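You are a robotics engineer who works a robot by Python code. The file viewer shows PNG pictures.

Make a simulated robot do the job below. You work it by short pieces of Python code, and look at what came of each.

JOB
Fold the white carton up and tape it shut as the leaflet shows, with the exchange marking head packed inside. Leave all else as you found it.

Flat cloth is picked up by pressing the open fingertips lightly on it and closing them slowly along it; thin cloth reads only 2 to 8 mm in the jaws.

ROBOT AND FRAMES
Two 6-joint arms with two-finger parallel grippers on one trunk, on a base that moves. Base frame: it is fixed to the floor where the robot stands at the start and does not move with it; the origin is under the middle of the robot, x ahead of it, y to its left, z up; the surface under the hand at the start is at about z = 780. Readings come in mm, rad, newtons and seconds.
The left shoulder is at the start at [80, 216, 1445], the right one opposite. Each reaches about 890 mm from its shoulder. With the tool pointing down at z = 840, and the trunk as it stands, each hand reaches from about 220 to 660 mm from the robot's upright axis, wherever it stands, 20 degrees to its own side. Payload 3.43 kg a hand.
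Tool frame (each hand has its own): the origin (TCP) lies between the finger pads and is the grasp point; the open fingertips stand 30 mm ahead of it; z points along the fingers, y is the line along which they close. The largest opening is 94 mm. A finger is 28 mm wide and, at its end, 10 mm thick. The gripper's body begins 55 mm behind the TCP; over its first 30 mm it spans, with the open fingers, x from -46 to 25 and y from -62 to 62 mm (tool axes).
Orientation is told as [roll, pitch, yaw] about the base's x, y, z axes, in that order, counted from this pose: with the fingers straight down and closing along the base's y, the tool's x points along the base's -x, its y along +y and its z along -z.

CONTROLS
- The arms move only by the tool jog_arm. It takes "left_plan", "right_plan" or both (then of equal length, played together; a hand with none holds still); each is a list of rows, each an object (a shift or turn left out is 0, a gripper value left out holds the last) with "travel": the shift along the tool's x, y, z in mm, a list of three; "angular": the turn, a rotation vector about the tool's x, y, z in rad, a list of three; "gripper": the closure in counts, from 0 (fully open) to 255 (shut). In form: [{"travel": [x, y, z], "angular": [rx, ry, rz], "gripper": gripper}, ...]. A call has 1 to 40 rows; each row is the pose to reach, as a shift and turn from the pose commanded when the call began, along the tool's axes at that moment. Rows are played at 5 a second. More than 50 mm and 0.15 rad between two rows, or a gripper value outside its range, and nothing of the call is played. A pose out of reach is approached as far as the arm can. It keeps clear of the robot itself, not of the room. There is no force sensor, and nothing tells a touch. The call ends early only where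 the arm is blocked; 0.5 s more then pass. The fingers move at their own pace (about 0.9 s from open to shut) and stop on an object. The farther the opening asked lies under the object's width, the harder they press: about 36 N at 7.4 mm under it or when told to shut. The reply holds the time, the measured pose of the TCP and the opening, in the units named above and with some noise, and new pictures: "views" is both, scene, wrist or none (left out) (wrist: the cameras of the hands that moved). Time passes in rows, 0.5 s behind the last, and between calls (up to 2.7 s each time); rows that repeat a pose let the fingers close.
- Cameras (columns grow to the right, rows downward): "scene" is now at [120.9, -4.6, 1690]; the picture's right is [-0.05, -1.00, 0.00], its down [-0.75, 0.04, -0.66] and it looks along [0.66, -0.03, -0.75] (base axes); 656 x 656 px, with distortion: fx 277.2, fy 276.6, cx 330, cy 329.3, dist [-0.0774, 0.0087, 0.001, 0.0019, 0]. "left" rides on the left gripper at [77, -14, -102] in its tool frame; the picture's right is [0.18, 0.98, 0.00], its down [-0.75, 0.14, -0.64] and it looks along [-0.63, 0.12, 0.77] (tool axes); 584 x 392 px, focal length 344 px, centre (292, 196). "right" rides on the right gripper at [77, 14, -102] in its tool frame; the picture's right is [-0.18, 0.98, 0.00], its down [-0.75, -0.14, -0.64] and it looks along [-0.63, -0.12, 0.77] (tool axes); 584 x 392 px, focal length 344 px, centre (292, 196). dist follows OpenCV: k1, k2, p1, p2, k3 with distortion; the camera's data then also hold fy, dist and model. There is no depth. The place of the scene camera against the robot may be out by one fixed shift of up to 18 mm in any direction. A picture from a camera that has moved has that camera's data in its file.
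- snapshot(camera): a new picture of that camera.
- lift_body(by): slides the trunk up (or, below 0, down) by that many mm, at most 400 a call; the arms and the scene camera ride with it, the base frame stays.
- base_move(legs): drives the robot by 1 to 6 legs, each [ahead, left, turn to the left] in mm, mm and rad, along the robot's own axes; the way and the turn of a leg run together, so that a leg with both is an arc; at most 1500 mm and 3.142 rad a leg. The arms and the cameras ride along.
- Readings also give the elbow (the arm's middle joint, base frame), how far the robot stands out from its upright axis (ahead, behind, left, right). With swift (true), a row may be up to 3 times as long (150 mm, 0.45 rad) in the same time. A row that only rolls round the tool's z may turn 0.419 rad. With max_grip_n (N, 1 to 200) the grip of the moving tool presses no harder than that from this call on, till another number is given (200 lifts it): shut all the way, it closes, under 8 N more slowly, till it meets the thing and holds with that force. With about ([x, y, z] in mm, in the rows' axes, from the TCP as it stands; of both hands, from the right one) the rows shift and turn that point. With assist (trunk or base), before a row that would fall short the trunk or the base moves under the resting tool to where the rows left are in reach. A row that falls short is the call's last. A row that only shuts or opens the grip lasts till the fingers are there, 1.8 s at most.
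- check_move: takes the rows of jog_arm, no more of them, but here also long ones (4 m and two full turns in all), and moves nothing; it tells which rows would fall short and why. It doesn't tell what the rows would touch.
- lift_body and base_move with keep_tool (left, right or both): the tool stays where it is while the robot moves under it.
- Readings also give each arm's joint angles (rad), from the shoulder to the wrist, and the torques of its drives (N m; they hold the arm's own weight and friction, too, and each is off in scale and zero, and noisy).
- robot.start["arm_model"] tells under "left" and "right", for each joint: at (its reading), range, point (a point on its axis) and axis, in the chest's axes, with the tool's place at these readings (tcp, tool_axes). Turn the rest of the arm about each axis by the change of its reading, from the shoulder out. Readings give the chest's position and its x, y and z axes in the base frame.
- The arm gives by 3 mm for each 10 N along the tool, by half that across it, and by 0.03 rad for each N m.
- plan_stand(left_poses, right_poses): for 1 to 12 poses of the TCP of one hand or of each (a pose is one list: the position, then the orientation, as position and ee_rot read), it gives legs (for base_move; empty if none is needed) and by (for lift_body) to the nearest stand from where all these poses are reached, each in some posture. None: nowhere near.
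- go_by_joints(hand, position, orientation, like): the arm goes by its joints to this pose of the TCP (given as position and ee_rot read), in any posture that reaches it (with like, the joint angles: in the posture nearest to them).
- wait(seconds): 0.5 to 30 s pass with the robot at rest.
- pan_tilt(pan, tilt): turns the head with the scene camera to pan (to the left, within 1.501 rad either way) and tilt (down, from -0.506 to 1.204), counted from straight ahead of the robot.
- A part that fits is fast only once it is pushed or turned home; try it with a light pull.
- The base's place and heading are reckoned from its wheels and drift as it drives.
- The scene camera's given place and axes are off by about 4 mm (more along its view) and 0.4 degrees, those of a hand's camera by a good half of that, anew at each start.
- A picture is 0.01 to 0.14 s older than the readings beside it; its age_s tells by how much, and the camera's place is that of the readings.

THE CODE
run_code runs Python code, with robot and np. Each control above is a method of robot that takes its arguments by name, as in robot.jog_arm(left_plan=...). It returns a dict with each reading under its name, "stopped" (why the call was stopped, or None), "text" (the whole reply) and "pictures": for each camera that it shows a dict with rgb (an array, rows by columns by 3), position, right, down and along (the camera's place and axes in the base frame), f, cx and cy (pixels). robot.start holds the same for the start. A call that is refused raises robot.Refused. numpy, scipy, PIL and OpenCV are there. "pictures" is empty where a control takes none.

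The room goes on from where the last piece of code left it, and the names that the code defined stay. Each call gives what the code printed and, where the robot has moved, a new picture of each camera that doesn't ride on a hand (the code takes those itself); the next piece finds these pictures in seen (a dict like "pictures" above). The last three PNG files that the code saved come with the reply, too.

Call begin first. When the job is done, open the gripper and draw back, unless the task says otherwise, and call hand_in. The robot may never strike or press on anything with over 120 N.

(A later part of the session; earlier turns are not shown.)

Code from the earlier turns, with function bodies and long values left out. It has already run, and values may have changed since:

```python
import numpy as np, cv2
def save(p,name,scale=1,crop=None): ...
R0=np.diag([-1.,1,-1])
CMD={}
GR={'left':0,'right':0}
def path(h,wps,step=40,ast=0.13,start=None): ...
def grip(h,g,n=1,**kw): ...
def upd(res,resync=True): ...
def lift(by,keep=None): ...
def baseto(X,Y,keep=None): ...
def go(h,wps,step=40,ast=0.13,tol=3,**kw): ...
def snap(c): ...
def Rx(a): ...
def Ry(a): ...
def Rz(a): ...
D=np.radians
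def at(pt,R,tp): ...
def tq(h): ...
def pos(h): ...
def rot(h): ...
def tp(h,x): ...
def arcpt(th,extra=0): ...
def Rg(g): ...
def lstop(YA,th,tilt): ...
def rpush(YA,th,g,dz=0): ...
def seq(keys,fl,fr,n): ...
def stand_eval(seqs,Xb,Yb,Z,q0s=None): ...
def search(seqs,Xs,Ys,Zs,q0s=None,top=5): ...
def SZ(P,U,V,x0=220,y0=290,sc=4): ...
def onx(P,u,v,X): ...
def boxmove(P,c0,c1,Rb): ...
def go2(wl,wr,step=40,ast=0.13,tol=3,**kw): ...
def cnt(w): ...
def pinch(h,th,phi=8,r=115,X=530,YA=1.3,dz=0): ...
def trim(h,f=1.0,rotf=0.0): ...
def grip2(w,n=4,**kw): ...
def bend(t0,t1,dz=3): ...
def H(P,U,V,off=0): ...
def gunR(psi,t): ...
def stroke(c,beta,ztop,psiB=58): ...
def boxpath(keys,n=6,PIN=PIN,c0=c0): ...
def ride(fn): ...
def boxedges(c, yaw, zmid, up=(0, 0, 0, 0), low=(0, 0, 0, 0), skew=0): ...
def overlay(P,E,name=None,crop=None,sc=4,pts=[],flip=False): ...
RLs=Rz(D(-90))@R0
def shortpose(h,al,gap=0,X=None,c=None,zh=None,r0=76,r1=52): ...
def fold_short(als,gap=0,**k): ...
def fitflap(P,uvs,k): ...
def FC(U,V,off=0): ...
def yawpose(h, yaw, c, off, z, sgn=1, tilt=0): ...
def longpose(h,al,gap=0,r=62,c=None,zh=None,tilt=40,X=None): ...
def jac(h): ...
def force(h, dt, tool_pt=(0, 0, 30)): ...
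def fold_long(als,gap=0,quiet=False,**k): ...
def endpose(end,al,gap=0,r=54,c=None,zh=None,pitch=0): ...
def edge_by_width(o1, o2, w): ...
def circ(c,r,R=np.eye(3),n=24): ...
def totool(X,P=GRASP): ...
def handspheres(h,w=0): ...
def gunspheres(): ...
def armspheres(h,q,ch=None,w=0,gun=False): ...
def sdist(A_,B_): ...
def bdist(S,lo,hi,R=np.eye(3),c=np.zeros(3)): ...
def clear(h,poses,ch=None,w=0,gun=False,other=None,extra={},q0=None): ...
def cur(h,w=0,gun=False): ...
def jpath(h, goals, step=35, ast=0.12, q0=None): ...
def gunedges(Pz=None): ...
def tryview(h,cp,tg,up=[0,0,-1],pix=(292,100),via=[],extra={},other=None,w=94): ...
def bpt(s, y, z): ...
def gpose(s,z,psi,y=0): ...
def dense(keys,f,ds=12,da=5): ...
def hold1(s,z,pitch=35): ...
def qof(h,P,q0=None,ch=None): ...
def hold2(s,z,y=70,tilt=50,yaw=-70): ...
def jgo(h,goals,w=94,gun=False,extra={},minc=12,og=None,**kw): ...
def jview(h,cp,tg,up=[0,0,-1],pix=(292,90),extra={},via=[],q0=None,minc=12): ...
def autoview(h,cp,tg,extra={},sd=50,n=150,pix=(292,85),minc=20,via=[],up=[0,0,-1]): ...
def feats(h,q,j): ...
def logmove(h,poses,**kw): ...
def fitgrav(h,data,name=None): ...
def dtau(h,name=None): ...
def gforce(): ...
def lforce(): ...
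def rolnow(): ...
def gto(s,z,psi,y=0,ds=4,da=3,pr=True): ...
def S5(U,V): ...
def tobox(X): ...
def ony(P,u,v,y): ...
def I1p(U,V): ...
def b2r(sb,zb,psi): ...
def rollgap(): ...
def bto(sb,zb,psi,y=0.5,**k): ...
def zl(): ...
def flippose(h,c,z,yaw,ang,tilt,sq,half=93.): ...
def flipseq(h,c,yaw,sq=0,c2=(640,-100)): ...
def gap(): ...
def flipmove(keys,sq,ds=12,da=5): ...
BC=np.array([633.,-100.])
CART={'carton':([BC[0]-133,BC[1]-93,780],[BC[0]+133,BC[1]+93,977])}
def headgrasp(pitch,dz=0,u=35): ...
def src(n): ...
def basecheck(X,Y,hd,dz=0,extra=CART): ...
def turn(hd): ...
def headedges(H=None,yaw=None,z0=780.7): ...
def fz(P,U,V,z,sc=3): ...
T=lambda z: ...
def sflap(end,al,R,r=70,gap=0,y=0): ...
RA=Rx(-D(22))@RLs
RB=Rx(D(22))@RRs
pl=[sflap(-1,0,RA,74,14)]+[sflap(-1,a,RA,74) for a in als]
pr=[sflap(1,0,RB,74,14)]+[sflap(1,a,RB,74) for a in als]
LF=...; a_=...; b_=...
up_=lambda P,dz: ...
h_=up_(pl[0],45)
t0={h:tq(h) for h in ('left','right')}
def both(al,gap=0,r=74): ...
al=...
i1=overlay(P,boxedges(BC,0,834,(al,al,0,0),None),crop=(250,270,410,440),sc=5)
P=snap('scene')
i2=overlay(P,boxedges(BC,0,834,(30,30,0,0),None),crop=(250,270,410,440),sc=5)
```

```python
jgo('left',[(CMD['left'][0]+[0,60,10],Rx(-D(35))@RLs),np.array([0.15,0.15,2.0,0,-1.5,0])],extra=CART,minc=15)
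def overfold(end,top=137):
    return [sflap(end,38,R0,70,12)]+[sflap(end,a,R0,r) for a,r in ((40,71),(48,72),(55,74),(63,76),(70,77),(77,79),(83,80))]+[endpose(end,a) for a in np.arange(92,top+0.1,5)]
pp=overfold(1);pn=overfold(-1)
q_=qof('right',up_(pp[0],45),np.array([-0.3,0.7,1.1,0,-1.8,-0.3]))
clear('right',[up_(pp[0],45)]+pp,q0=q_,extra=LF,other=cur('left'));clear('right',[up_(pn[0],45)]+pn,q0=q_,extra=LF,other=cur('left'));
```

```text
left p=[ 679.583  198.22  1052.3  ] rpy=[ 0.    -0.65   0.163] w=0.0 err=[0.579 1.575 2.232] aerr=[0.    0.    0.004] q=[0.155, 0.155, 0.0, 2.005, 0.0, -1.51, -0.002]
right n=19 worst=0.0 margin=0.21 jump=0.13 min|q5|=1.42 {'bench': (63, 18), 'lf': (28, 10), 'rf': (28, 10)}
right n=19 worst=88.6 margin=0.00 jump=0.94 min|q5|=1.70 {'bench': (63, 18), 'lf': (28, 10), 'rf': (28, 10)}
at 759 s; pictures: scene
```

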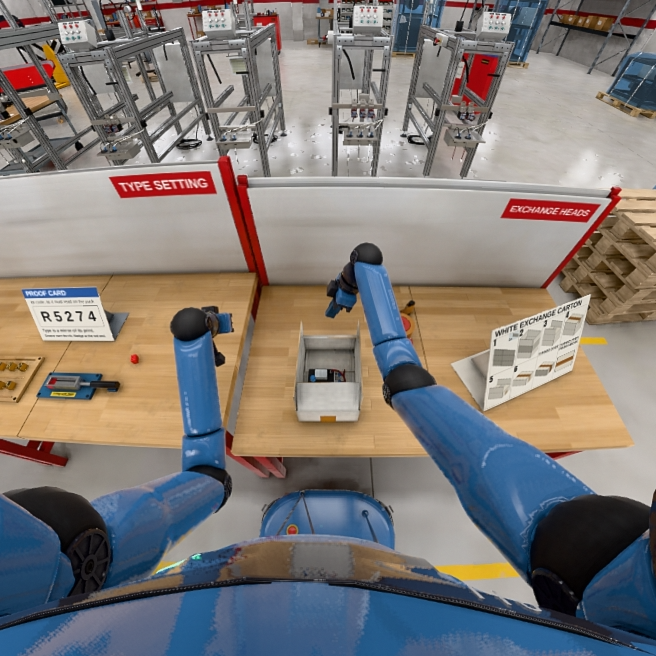

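```python
go('right',[up_(pp[0],50),pp[0]],step=20);trim('right',0.6);go('right',[pp[0]],quiet=True);tR0=tq('right')
go('right',pp[1:9],step=8,quiet=True);print(np.round(force('right',tq('right')-tR0),1))
ims=[]
for P_ in pp[9:]:
    go('right',[P_],step=8,quiet=True);f=force('right',tq('right')-tR0);print(np.round(P_[0]),np.round(f,1))
    if np.linalg.norm(f)>12: break
P=snap('scene');i1=overlay(P,boxedges(BC,0,834,(137,38,0,0),None),crop=(250,270,410,440),sc=5)
Hh=snap('right');overlay(Hh,boxedges(BC,0,834,(137,38,0,0),None),'h1.png',sc=2,flip=True);save(i1,'s.png')
```

```text
right p=[ 745.416 -100.756  975.7  ] rpy=[-0.001  0.003  0.001] w=0.0 err=[-0.308 -0.756 -0.196] aerr=[-0.001  0.003  0.001] q=[-0.358, 0.761, 0.0, 0.911, 0.0, -1.674, 0.368]
[-2.  -0.2 -4.4]
[ 695. -100.  908.] [-1.7 -1.  -6.5]
[ 696. -100.  903.] [-0.9 -0.3 -5.2]
[ 696. -100.  899.] [ 0.3 -0.7 -5.8]
[ 698. -100.  894.] [ 0.6  0.4 -5.8]
[ 700. -100.  890.] [ 0.9 -0.6 -4.9]
[ 702. -100.  885.] [ 1.4 -0.4 -5.9]
[ 704. -100.  881.] [ 2.4 -1.2 -5.2]
[ 707. -100.  878.] [ 3.6 -1.  -4.7]
[ 710. -100.  874.] [ 2.9  0.  -5.3]
at 771 s; pictures: scene, h1.png, s.png
```

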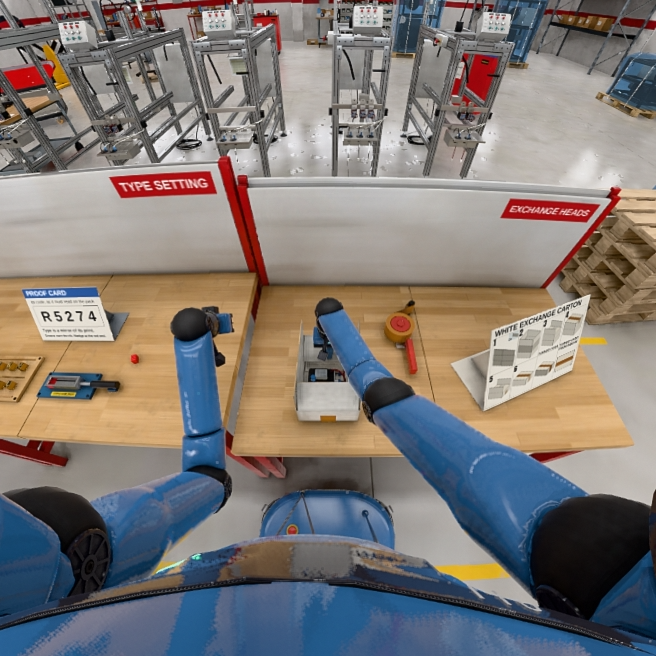

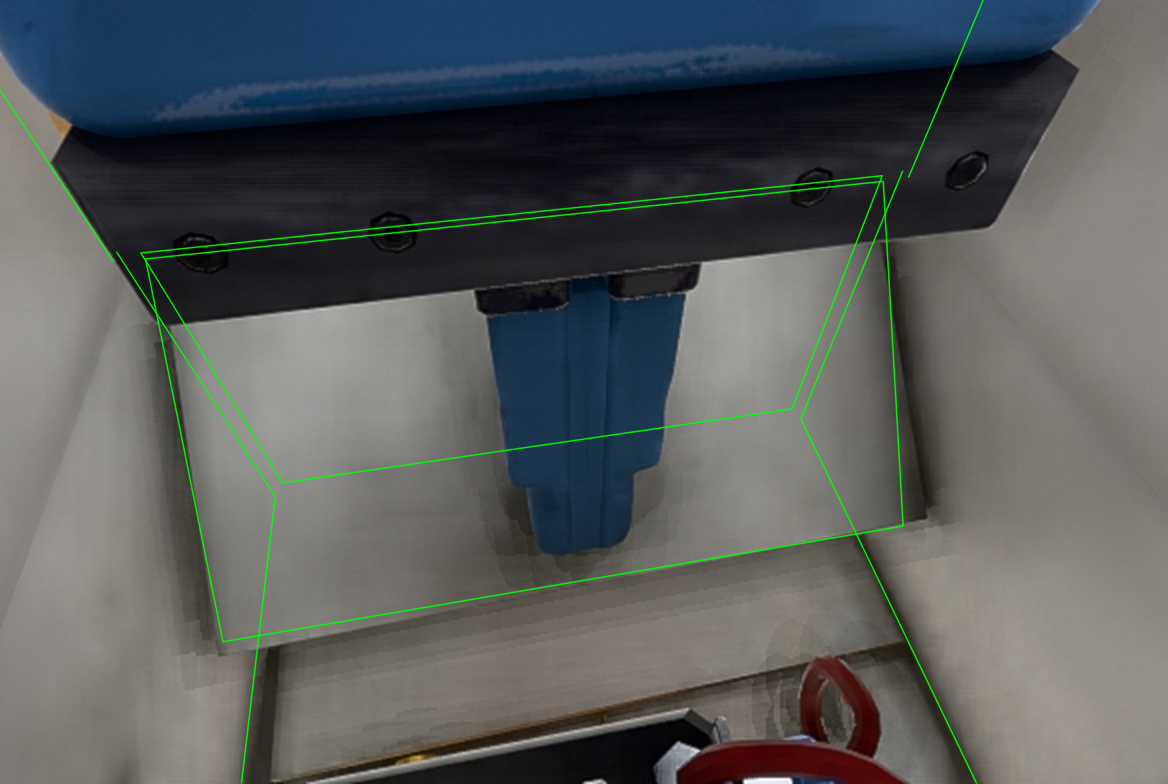

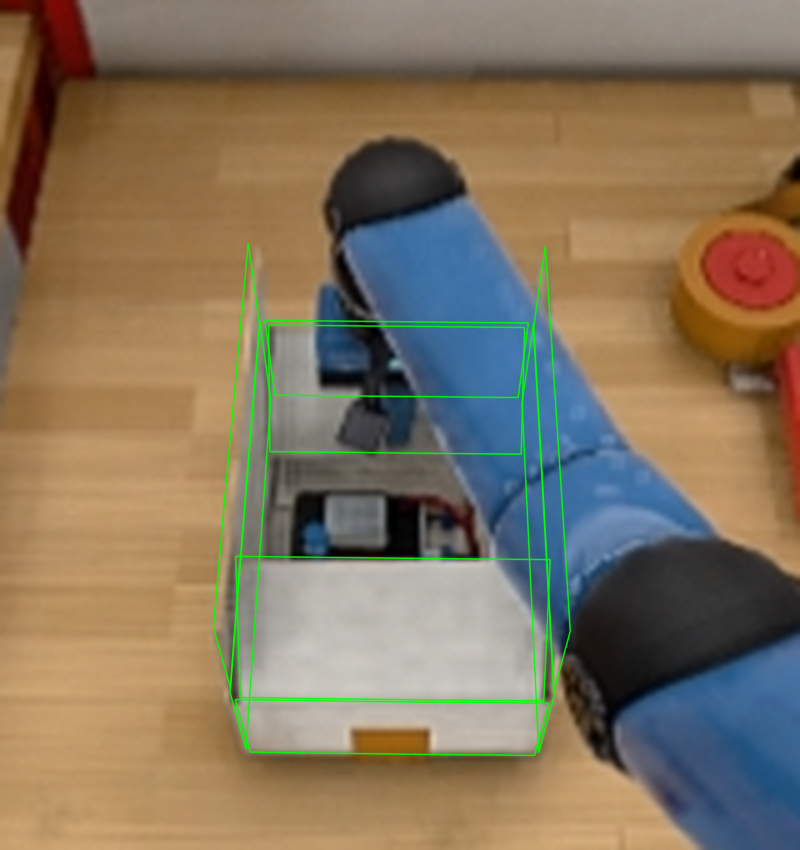

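```python
go('right',[endpose(1,a) for a in (127,117,107,97,88)]+[up_(endpose(1,88),25)],step=10,quiet=True)
go('right',[([690,-100,985],R0)],step=20)
Hh=snap('right');overlay(Hh,boxedges(BC,0,834,(90,38,0,0),None),'h1.png',sc=2.5,flip=True)
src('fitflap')
for Xb_ in (107,60,20):
  for Z_ in (1420,1450):
    ch_=(np.array([Xb_,-100,Z_*1.]),np.eye(3));q_=qof('right',pn[-1],np.array([-0.5,0.2,1.5,0,-1.8,0.5]),ch_)
    print(Xb_,Z_,end=' ');clear('right',([up_(pn[0],30)]+pn)[::-1],ch=ch_,q0=q_,extra=LF);
```

```text
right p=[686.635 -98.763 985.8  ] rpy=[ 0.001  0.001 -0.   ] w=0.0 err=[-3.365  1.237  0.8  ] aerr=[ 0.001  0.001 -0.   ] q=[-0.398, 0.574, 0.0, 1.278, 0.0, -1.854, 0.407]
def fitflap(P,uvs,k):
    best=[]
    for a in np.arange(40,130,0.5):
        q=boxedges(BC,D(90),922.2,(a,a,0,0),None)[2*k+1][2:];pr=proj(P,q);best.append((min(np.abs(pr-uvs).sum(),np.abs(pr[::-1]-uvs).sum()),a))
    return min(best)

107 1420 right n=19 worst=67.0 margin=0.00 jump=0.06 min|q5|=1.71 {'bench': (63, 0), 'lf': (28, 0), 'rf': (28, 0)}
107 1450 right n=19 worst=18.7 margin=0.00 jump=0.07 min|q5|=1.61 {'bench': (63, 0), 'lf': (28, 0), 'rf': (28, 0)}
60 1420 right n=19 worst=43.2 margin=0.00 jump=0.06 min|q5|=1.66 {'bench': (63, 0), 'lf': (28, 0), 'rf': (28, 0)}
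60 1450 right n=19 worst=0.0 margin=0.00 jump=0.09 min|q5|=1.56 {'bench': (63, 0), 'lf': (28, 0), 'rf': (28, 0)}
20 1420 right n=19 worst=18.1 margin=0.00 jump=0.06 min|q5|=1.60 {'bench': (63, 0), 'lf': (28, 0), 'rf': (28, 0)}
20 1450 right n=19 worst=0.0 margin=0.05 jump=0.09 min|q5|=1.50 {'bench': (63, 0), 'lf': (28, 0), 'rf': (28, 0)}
at 774 s; pictures: scene, h1.png
```

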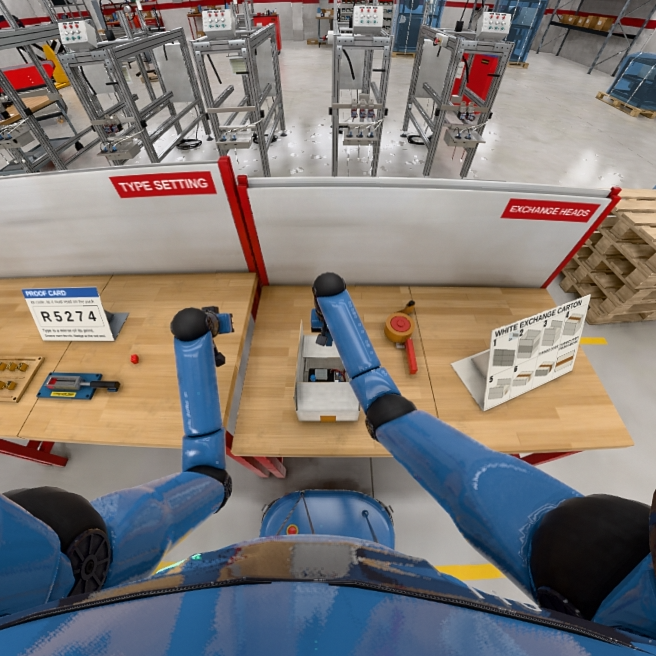

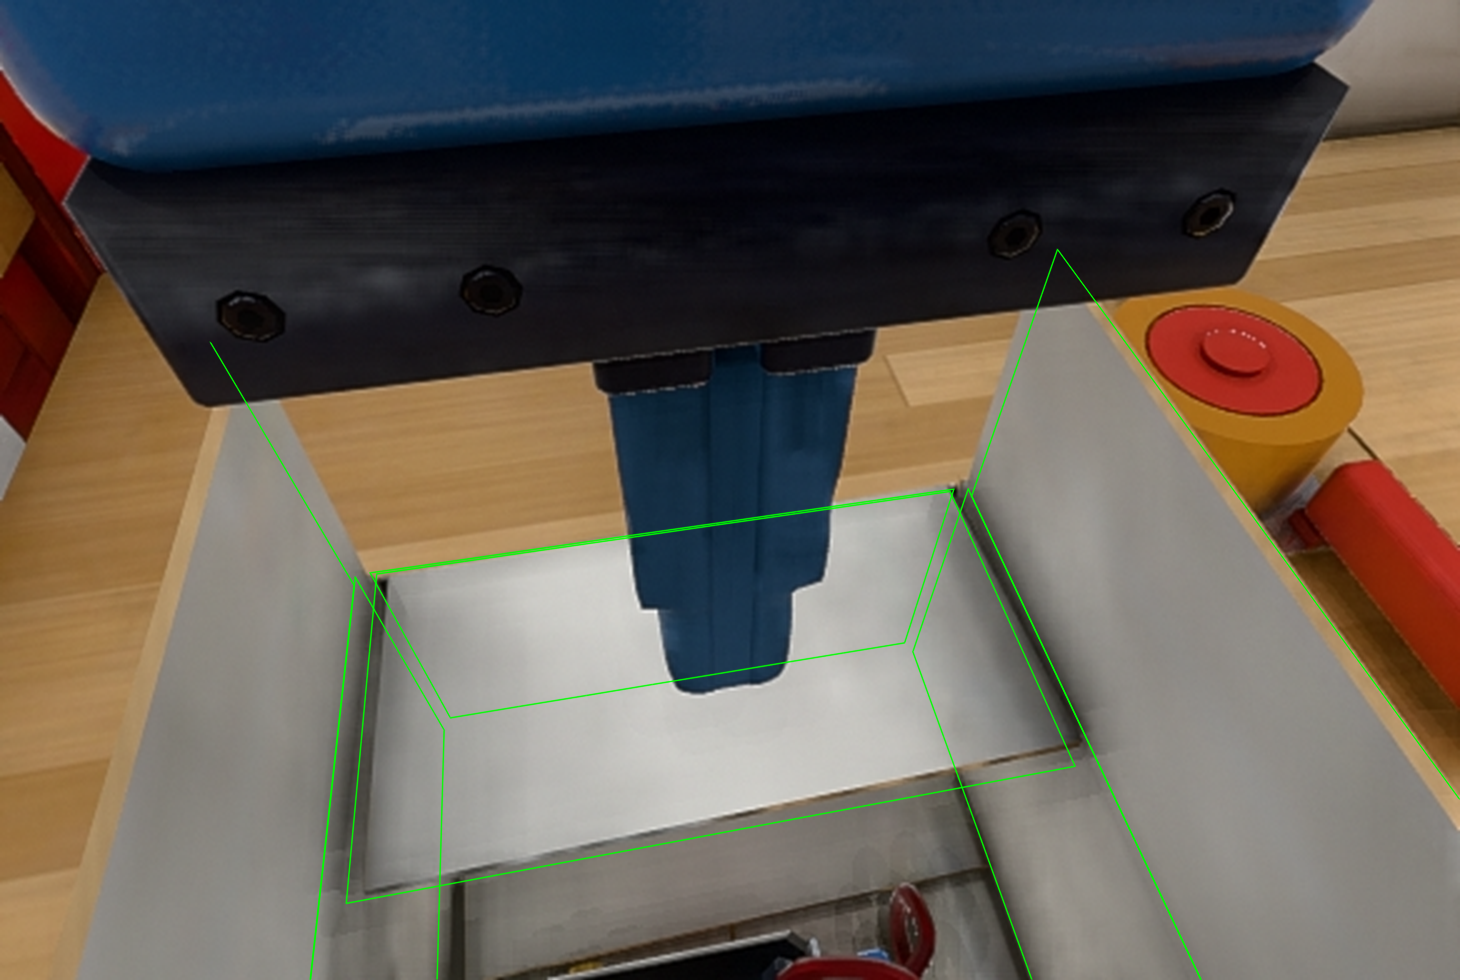

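```python
ride(lambda:lift(62));upd(robot.wait(seconds=0.6));trim('right');trim('left')
clear('right',path('right',[([600,-100,1030],R0),up_(pn[0],35)]+pn),extra=LF,other=cur('left'))
go('right',[([600,-100,1030],R0),up_(pn[0],35),pn[0]],step=20);trim('right',0.6);go('right',[pn[0]],quiet=True);tR0=tq('right')
go('right',pn[1:9],step=8,quiet=True);print(np.round(force('right',tq('right')-tR0),1))
for P_ in pn[9:]:
    go('right',[P_],step=8,quiet=True);f=force('right',tq('right')-tR0);print(np.round(P_[0]),np.round(f,1))
    if np.linalg.norm(f)>14: break
Hh=snap('right');i1=overlay(Hh,boxedges(BC,0,834,(93,137,0,0),None),sc=1.5,flip=True)
go('right',[endpose(-1,a) for a in (127,117,107,97,88)]+[up_(endpose(-1,88),25)],step=10,quiet=True)
go('right',[([590,-100,1000],R0)],step=20)
Hh=snap('right');i2=overlay(Hh,boxedges(BC,0,834,(90,90,0,0),None),sc=1.5,flip=True);save(np.hstack([i1,i2]),'h1.png')
```

```text
chest [ 105.811  -99.192 1482.1  ] heading 0.007000000000000006
chest [ 105.811  -99.192 1482.1  ] heading 0.007000000000000006
right n=24 worst=0.0 margin=0.04 jump=0.12 min|q5|=1.51 {'bench': (63, 23), 'lf': (28, 15), 'rf': (28, 15)}
 right p=[ 520.942 -103.066  976.9  ] rpy=[ 0.001  0.001 -0.   ] w=0.0 err=[ 0.666 -3.066  1.004] aerr=[ 0.001  0.001 -0.   ] q=[-0.557, 0.12, 0.0, 1.74, 0.002, -1.862, 0.567]
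[ 2.  -0.3 -0.4]
[ 571. -100.  908.] [ 1.9 -0.  -0.6]
[ 570. -100.  903.] [ 1.7 -0.2 -1.2]
[ 570. -100.  899.] [ 0.8  0.1 -2.3]
[ 568. -100.  894.] [ 0.9  0.3 -1.4]
[ 566. -100.  890.] [ 0.5  0.4 -3. ]
[ 564. -100.  885.] [-1.2  0.3 -2. ]
[ 562. -100.  881.] [-2.   1.5 -3.2]
[ 559. -100.  878.] [-2.6  1.4 -2.1]
[ 556. -100.  874.] [-3.6  1.1 -2.3]
 right p=[591.235 -99.139 999.5  ] rpy=[0.001 0.003 0.   ] w=0.0 err=[ 1.235  0.861 -0.5  ] aerr=[ 0.001  0.003 -0.   ] q=[-0.482, 0.298, 0.0, 1.573, 0.002, -1.873, 0.49]
at 791 s; pictures: scene, h1.png
```

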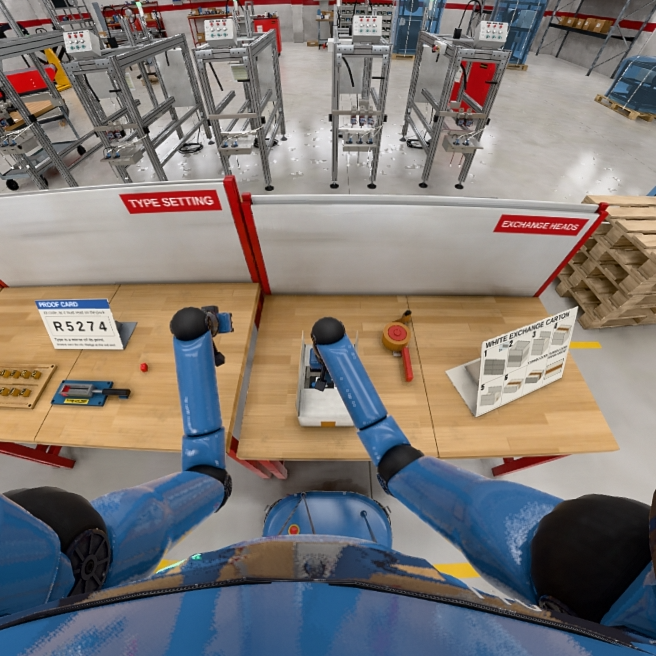

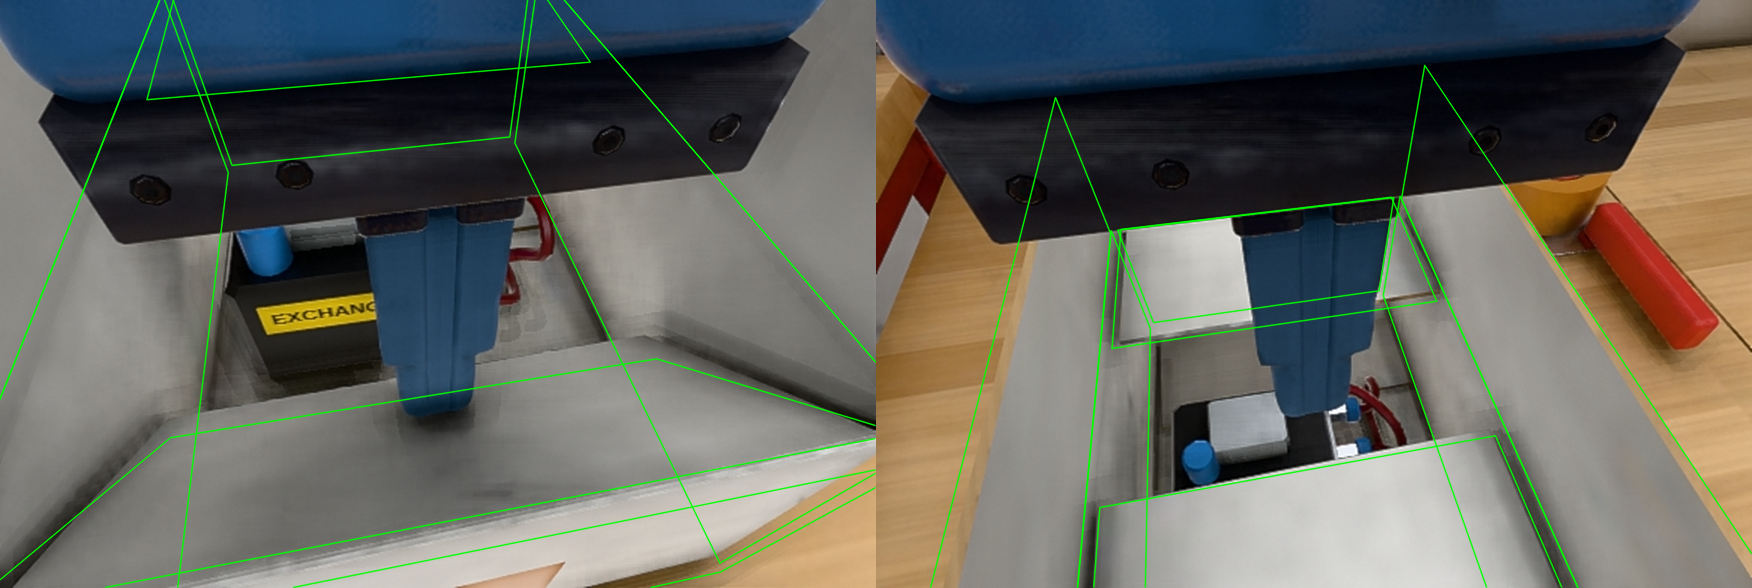

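```python
go('right',[up_(endpose(-1,88),20)],step=20,quiet=True)
go('right',[endpose(-1,a,r=55) for a in (92,102,112,122,130,137,142)],step=7,quiet=True);print(np.round(force('right',tq('right')-tR0),1))
go('right',[endpose(-1,a) for a in (132,117,107,97,88)]+[up_(endpose(-1,88),25)],step=10,quiet=True)
go('right',[([575,-100,1010],R0)],step=20)
Hh=snap('right');overlay(Hh,boxedges(BC,0,834,(90,90,0,0),None),'h1.png',sc=2.5,flip=True)
go('right',[([540,-100,960],Ry(-D(15))@R0)],step=20)
Hh2=snap('right');overlay(Hh2,boxedges(BC,0,834,(90,90,0,0),None),'h2.png',sc=2.5,flip=True);
```

```text
[-4.5  0.8 -4.6]
 right p=[ 575.38   -99.943 1011.   ] rpy=[0.001 0.003 0.   ] w=0.0 err=[0.38  0.057 1.   ] aerr=[ 0.001  0.003 -0.   ] q=[-0.497, 0.265, 0.0, 1.655, 0.002, -1.92, 0.508]
 right p=[ 540.296 -100.259  959.5  ] rpy=[-0.    -0.263  0.   ] w=0.0 err=[ 0.296 -0.259 -0.5  ] aerr=[-0.    -0.001  0.   ] q=[-0.614, 0.037, 0.0, 1.765, -0.154, -1.585, 0.604]
at 800 s; pictures: scene, h1.png, h2.png
```

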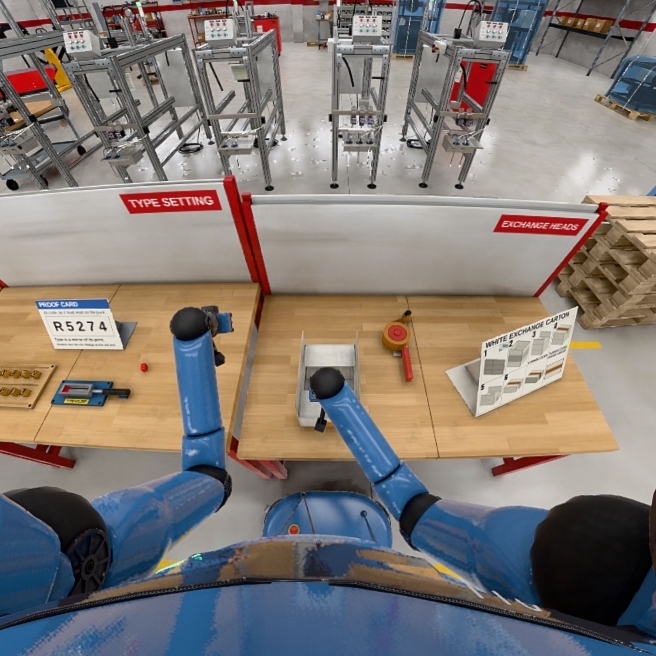

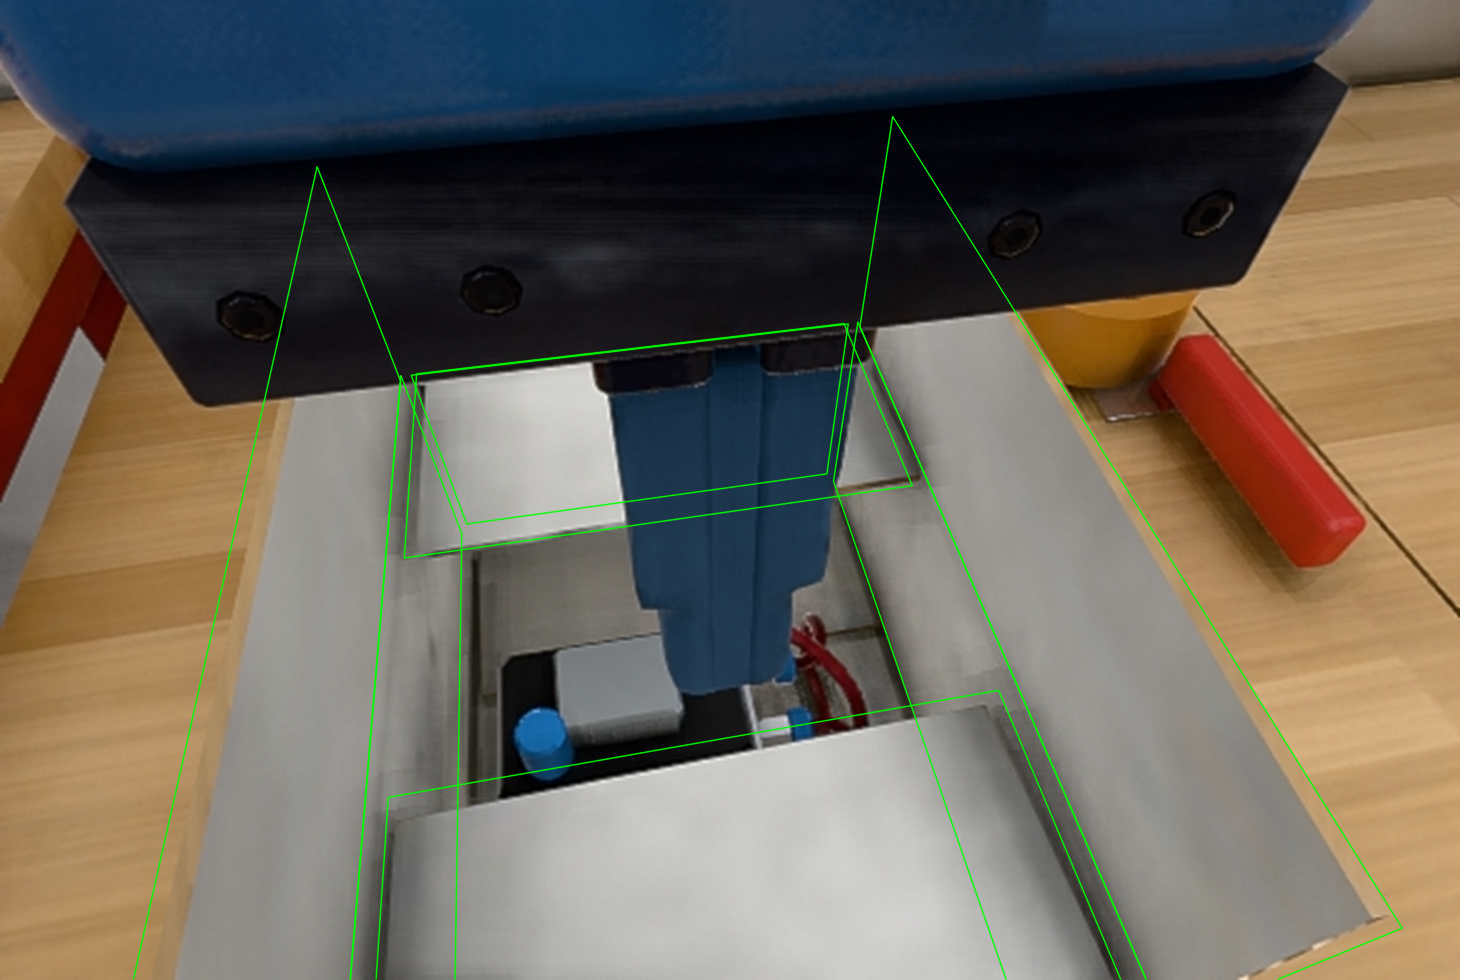

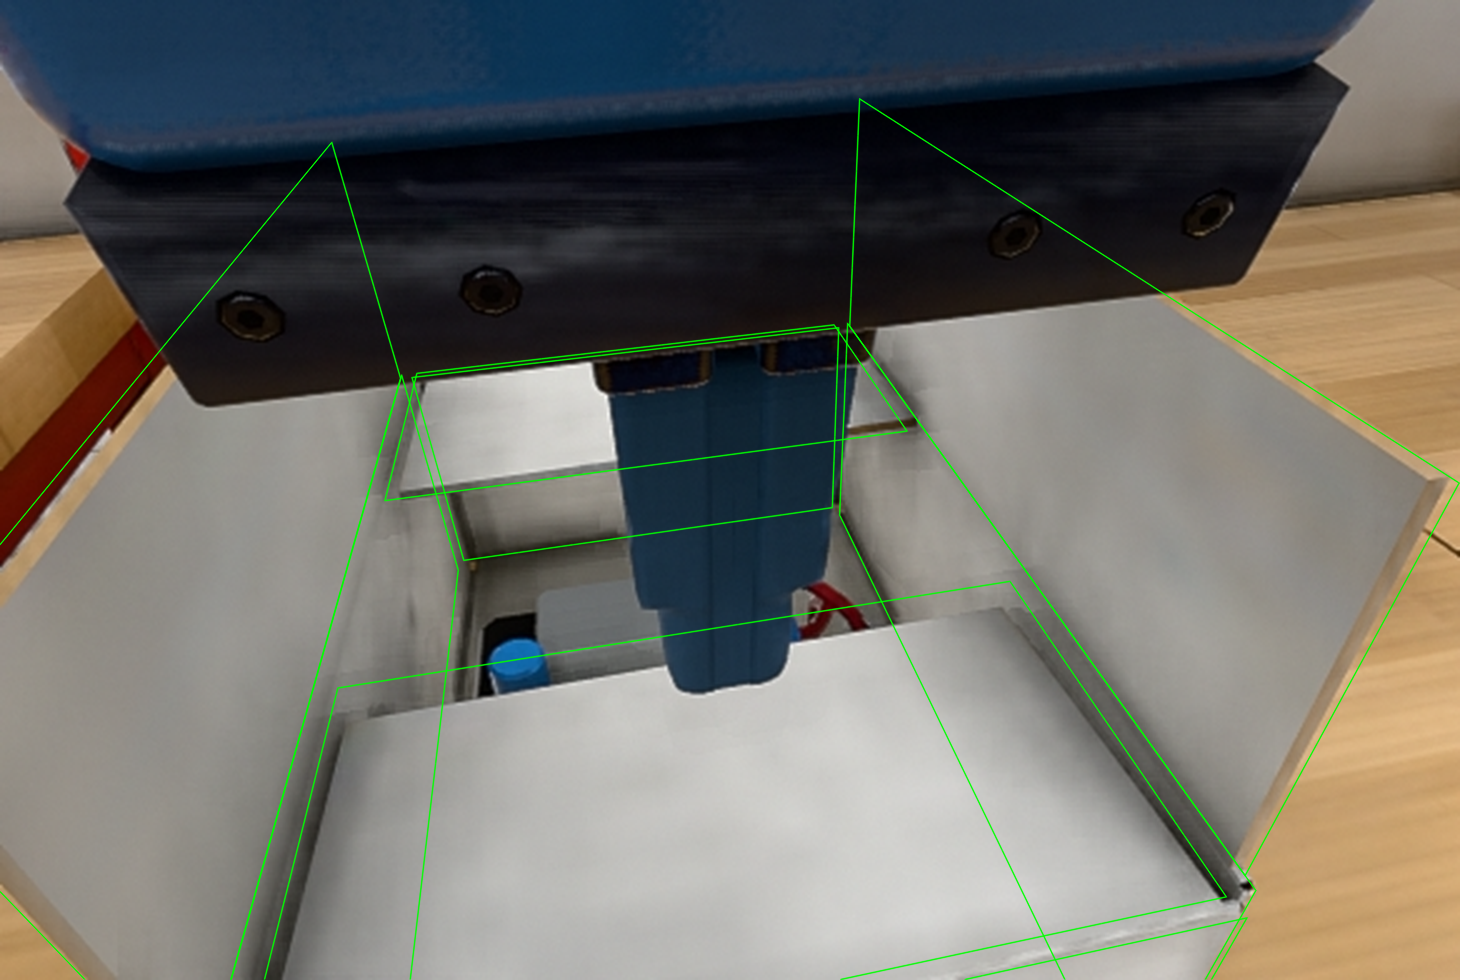

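```python
go('right',[([600,-100,990],R0),([690,-100,975],R0)],step=25,quiet=True)
ride(lambda:lift(0.1)) if False else None
old=CMD['right'];lift(-62,'right');upd(robot.wait(seconds=0.5));print(CMD['right'][0],pos('right'),pos('left'))
go('right',[up_(endpose(1,88),20)],step=20,quiet=True);trim('right',0.6);tR0=tq('right')
go('right',[endpose(1,a,r=54) for a in (92,102,112,122,130,137,141)],step=7,quiet=True);print(np.round(force('right',tq('right')-tR0),1))
go('right',[endpose(1,a) for a in (132,117,107,97,88)]+[up_(endpose(1,88),25)],step=10,quiet=True)
go('right',[([690,-100,985],R0)],step=20)
Hh=snap('right');i1=overlay(Hh,boxedges(BC,0,834,(90,90,0,0),None),sc=1.6,flip=True)
go('right',[([610,-100,965],Ry(-D(12))@R0)],step=20)
Hh2=snap('right');i2=overlay(Hh2,boxedges(BC,0,834,(90,90,0,0),None),sc=1.6,flip=True);save(np.hstack([i1,i2]),'h1.png')
```

```text
chest [ 106.836 -100.323 1422.8  ] heading 0.007000000000000006
chest [ 106.96  -100.255 1422.7  ] heading 0.007000000000000006
[691.755 -99.419 974.6  ] [691.755 -99.419 974.6  ] [ 678.82   196.671 1051.7  ]
[ 4.  -0.7 -2. ]
 right p=[ 689.769 -101.236  985.8  ] rpy=[-0.001  0.001  0.   ] w=0.0 err=[-0.231 -1.236  0.8  ] aerr=[-0.001  0.001  0.   ] q=[-0.394, 0.579, 0.0, 1.269, -0.002, -1.848, 0.403]
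 right p=[ 608.372 -100.373  965.9  ] rpy=[ 0.004 -0.213  0.   ] w=0.0 err=[-1.628 -0.373  0.9  ] aerr=[ 0.004 -0.004  0.001] q=[-0.504, 0.25, 0.0, 1.71, -0.103, -1.772, 0.485]
at 813 s; pictures: scene, h1.png
```

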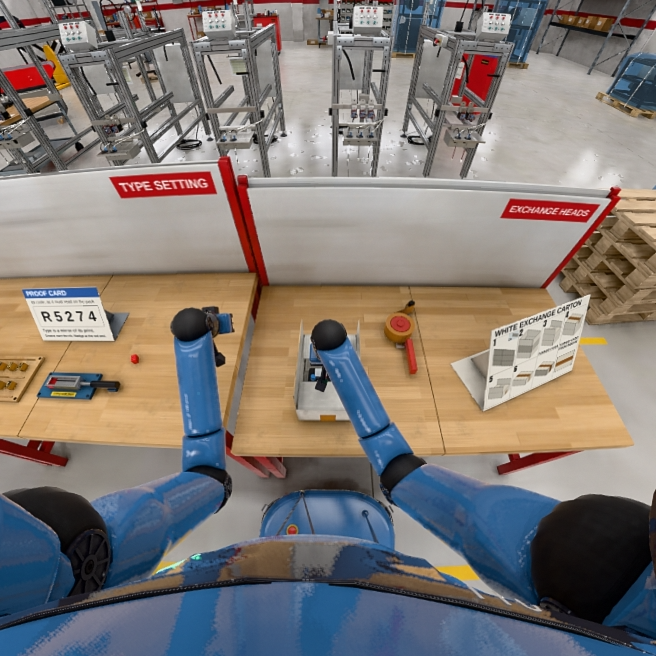

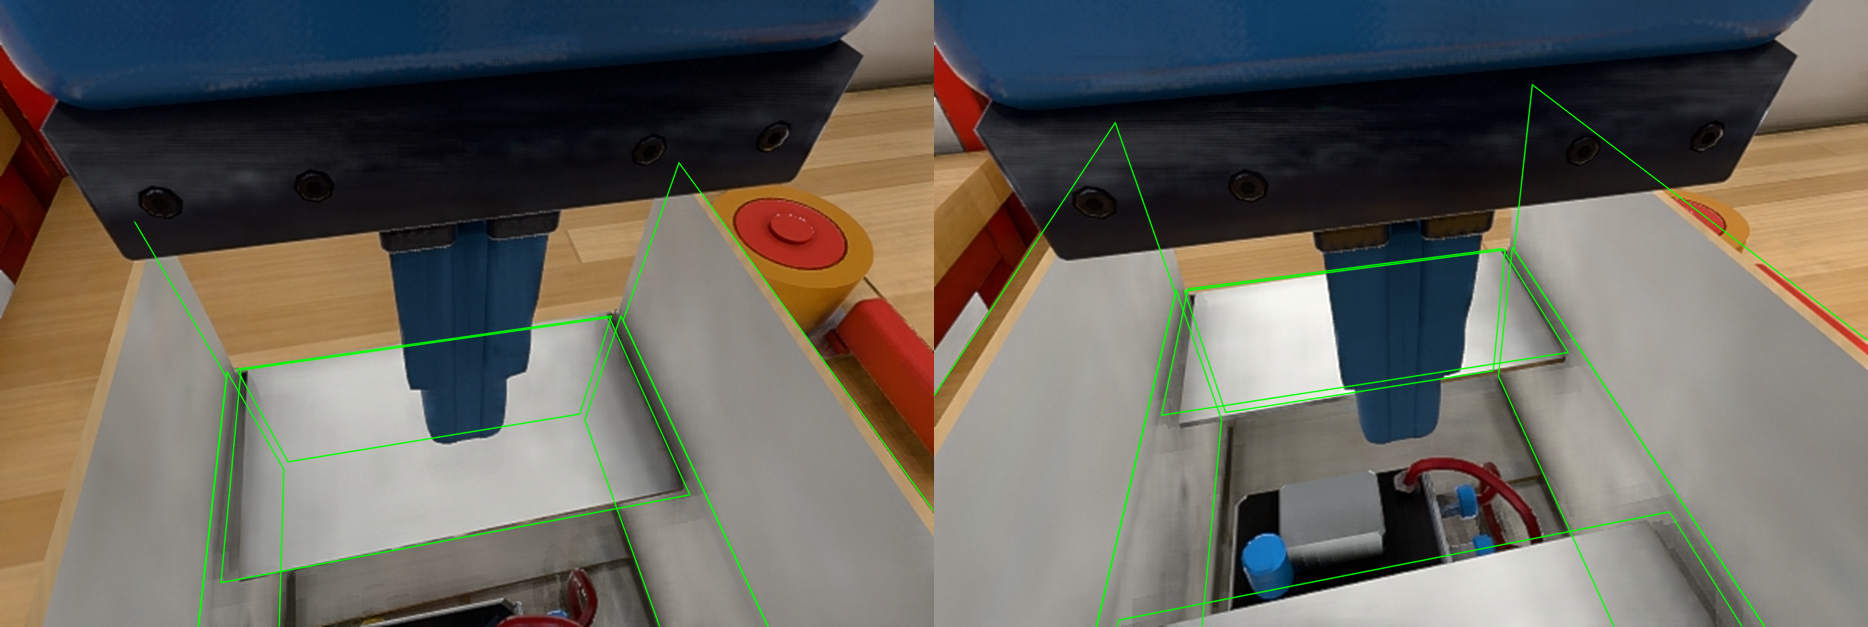

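```python
BC=np.array([634.,-101.5])
als=list(range(0,97,6))
pl=[longpose('left',0,16,68)]+[longpose('left',a,0,68) for a in als];pr=[longpose('right',0,16,68)]+[longpose('right',a,0,68) for a in als]
CART={'carton':([500,-196,780],[768,-7,977])}
go('right',[([620,-100,1040],Ry(-D(20))@R0)],step=25,quiet=True)
h_=up_(pr[0],55)+(np.array([-0.1,0.3,1.6,0.7,-1.7,-1.4]),)
jgo('right',[h_],extra=CART,minc=15)
h_=up_(pl[0],55)+(np.array([-0.1,0.3,1.6,0.7,-1.7,-1.4]),)
jgo('left',[h_],extra=CART,minc=15)
a_=clear('left',path('left',pl,step=15));b_=clear('right',path('right',pr,step=15))
print(sdist(armspheres('left',a_[3][-1]),armspheres('right',b_[3][-1])))
trim('left',0.7);trim('right',0.7)
go2([pl[0]],[pr[0]],step=15);t0={h:tq(h) for h in ('left','right')}
P=snap('scene');overlay(P,boxedges(BC,0,834,(96,96,0,0),None),'s.png',crop=(230,250,430,440),sc=6);
```

```text
right (np.float64(0.008611676063296072), np.float64(0.029336434274662704), np.float64(0.1371652065782865)) 0.0008846233110304366 {'bench': 203, 'lbench': 342, 'panel': 398, 'leaflet': 198, 'ghandle': 210, 'groll': 234, 'carton': 7, 'other': 176}
Traceback (most recent call last):
  File "code144", line 7, in <module>
    jgo('right',[h_],extra=CART,minc=15)
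    ~~~^^^^^^^^^^^^^^^^^^^^^^^^^^^^^^^^^
  File "code75", line 12, in jgo
    if r[0]>2 or e>2 or min(cs.values())<minc: print(h,r[:3],e,cs);raise RuntimeError('path not clear')
                                                                   ^^^^^^^^^^^^^^^^^^^^^^^^^^^^^^^^^^^^
RuntimeError: path not clear
at 814 s; pictures: scene
```

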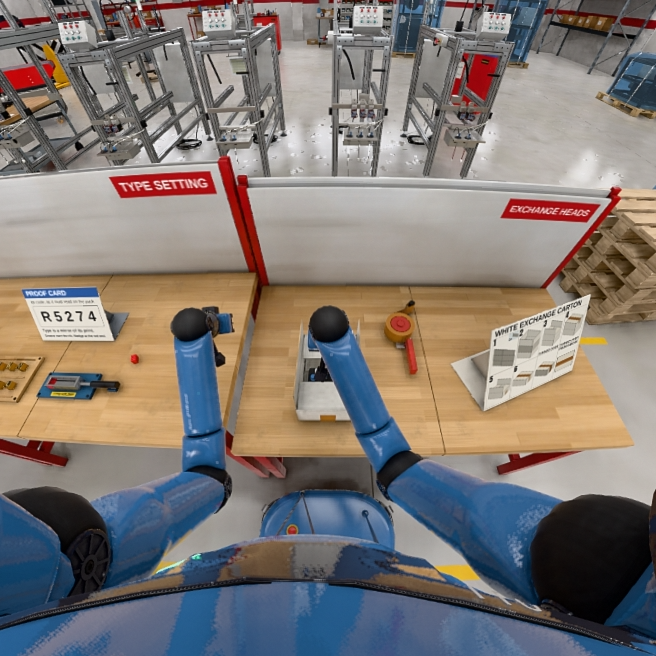

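```python
qg=np.array([-0.1,0.3,1.6,0.7,-1.7,-1.4])
jgo('right',[([640,-130,1065],Rz(0.5)@Ry(-D(32))@R0),up_(pr[0],80)+(qg,)],extra=CART,minc=15)
jgo('left',[up_(pl[0],70)+(qg,)],extra=CART,minc=15)
a_=clear('left',path('left',pl,step=15));b_=clear('right',path('right',pr,step=15))
print(sdist(armspheres('left',a_[3][-1]),armspheres('right',b_[3][-1])))
trim('left',0.7);trim('right',0.7)
go2([pl[0]],[pr[0]],step=15);t0={h:tq(h) for h in ('left','right')}
P=snap('scene');overlay(P,boxedges(BC,0,834,(96,96,0,0),None),'s.png',crop=(230,250,430,440),sc=6);
```

```text
ik fail 4.440583378809184 0.0216699390262924 [ 0.137  0.333  1.742  0.791 -2.007 -1.317]
right (np.float64(0.012959091778861627), np.float64(0.0), np.float64(0.13840439138878385)) 4.440583378809115 {'bench': 232, 'lbench': 343, 'panel': 396, 'leaflet': 203, 'ghandle': 235, 'groll': 249, 'carton': 35, 'other': 174}
Traceback (most recent call last):
  File "code145", line 2, in <module>
    jgo('right',[([640,-130,1065],Rz(0.5)@Ry(-D(32))@R0),up_(pr[0],80)+(qg,)],extra=CART,minc=15)
    ~~~^^^^^^^^^^^^^^^^^^^^^^^^^^^^^^^^^^^^^^^^^^^^^^^^^^^^^^^^^^^^^^^^^^^^^^^^^^^^^^^^^^^^^^^^^^
  File "code75", line 12, in jgo
    if r[0]>2 or e>2 or min(cs.values())<minc: print(h,r[:3],e,cs);raise RuntimeError('path not clear')
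                                                                   ^^^^^^^^^^^^^^^^^^^^^^^^^^^^^^^^^^^^
RuntimeError: path not clear
at 814 s; pictures: none, as the robot has not moved
```

```python
jgo('right',[([640,-130,1065],Rz(0.5)@Ry(-D(32))@R0),(pr[0][0]+[0,-8,62],pr[0][1],qg)],extra=CART,minc=15)
jgo('left',[(pl[0][0]+[0,15,40],pl[0][1],qg)],extra=CART,minc=12)
a_=clear('left',path('left',pl,step=15));b_=clear('right',path('right',pr,step=15))
print(sdist(armspheres('left',a_[3][-1]),armspheres('right',b_[3][-1])))
trim('left',0.7);trim('right',0.7)
go2([pl[0]],[pr[0]],step=15);t0={h:tq(h) for h in ('left','right')}
P=snap('scene');overlay(P,boxedges(BC,0,834,(96,96,0,0),None),'s.png',crop=(230,250,430,440),sc=6);
```

```text
right p=[ 634.049 -248.433 1037.3  ] rpy=[-0.002 -0.703  1.58 ] w=0.0 err=[ 0.049  0.076 -0.181] aerr=[ 0.005 -0.002  0.008] q=[0.159, 0.318, 0.0, 1.702, 0.782, -2.002, -1.381]
 left p=[ 632.13    53.306 1017.6  ] rpy=[ 0.002 -0.699 -1.574] w=0.0 err=[-1.87   0.798  2.119] aerr=[-0.001 -0.002 -0.002] q=[0.143, 0.309, 0.0, 1.648, 0.757, -1.957, -1.426]
left n=21 worst=0.0 margin=0.09 jump=0.04 min|q5|=1.57 {}
right n=23 worst=0.0 margin=0.03 jump=0.03 min|q5|=1.58 {}
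26.286567533413667
 left p=[634.822  38.568 974.7  ] rpy=[ 0.001 -0.698 -1.57 ] w=0.0 err=[ 0.822  1.06  -0.781] aerr=[ 0.    -0.001  0.001] q=[0.11, 0.281, 0.0, 1.553, 0.726, -1.845, -1.485]
 right p=[ 634.375 -240.508  975.   ] rpy=[-0.002 -0.704  1.579] w=0.0 err=[ 0.375 -0.    -0.481] aerr=[ 0.006 -0.002  0.007] q=[0.14, 0.272, 0.0, 1.566, 0.731, -1.859, -1.499]
at 822 s; pictures: scene, s.png
```

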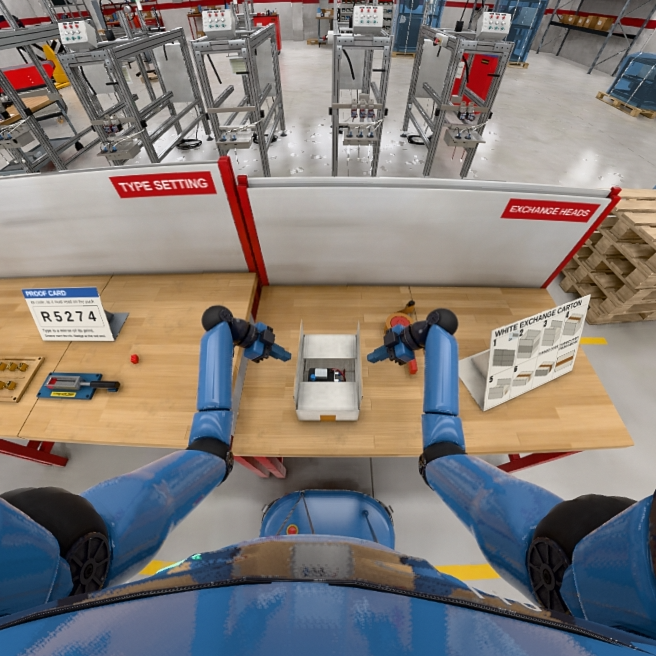

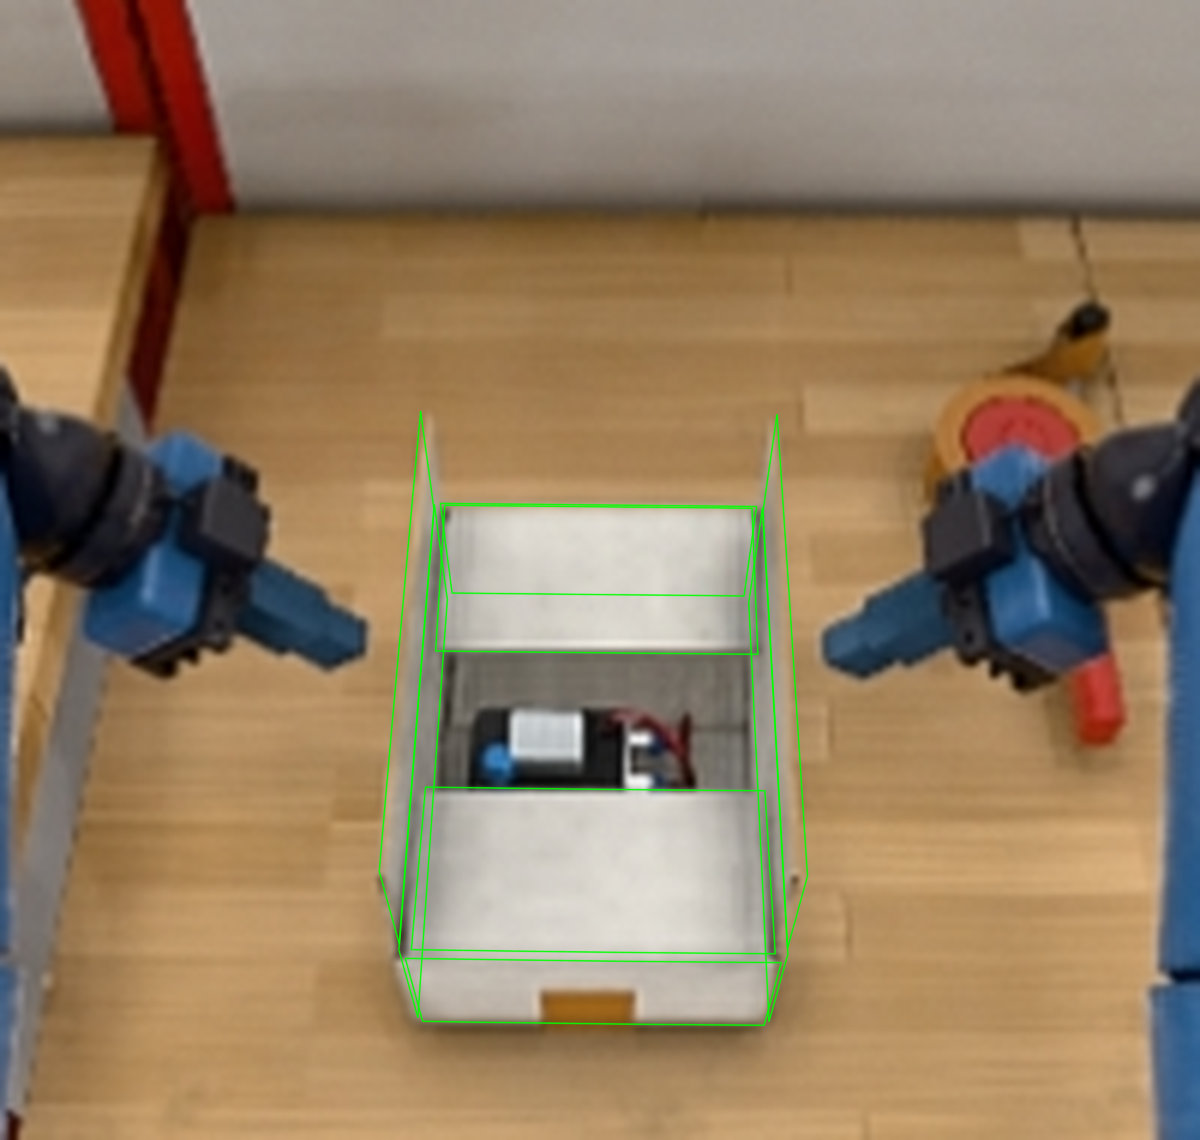

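```python
def lf(al):
    go2([longpose('left',al,0,68)],[longpose('right',al,0,68)],step=6,quiet=True)
    f={h:force(h,tq(h)-t0[h]) for h in t0};print(al,np.round(f['left'],1),np.round(f['right'],1));return max(np.linalg.norm(v) for v in f.values())
for al in (0,8,16,23,30,38,46,54,62,70,77,83,87,90):
    if lf(al)>13: break
P=snap('scene');overlay(P,boxedges(BC,0,834,(96,96,al,al),None),'s.png',crop=(230,290,430,440),sc=6);
```

```text
0 [ 0.5 -0.   0.9] [ 0.5  1.2 -1. ]
8 [-0.  -2.8  1. ] [ 0.8  3.7 -1.2]
16 [-0.2 -4.8  1.8] [-0.1  5.2  2. ]
23 [ 1.3 -6.1  1.2] [0.7 7.2 0.7]
30 [ 0.5 -7.  -0.7] [0.7 7.  0.8]
38 [ 1.3 -6.6 -0.8] [ 0.3  7.3 -0.8]
46 [ 0.3 -4.9 -0.1] [-0.2  6.5 -2.3]
54 [-0.7 -5.4 -3.2] [ 1.1  5.4 -2.8]
62 [ 0.8 -6.9 -5.8] [ 0.9  6.4 -4.4]
70 [ 1.5 -7.5 -5. ] [-0.3  8.1 -4.4]
77 [ 1.4 -6.8 -4.7] [-0.3  7.8 -5.1]
83 [ 1.1 -6.8 -5.4] [-0.4  6.7 -4.9]
87 [ 0.9 -5.7 -4.9] [ 1.   6.6 -6. ]
90 [ 0.7 -4.6 -4.5] [ 1.1  6.  -5.4]
at 833 s; pictures: scene, s.png
```

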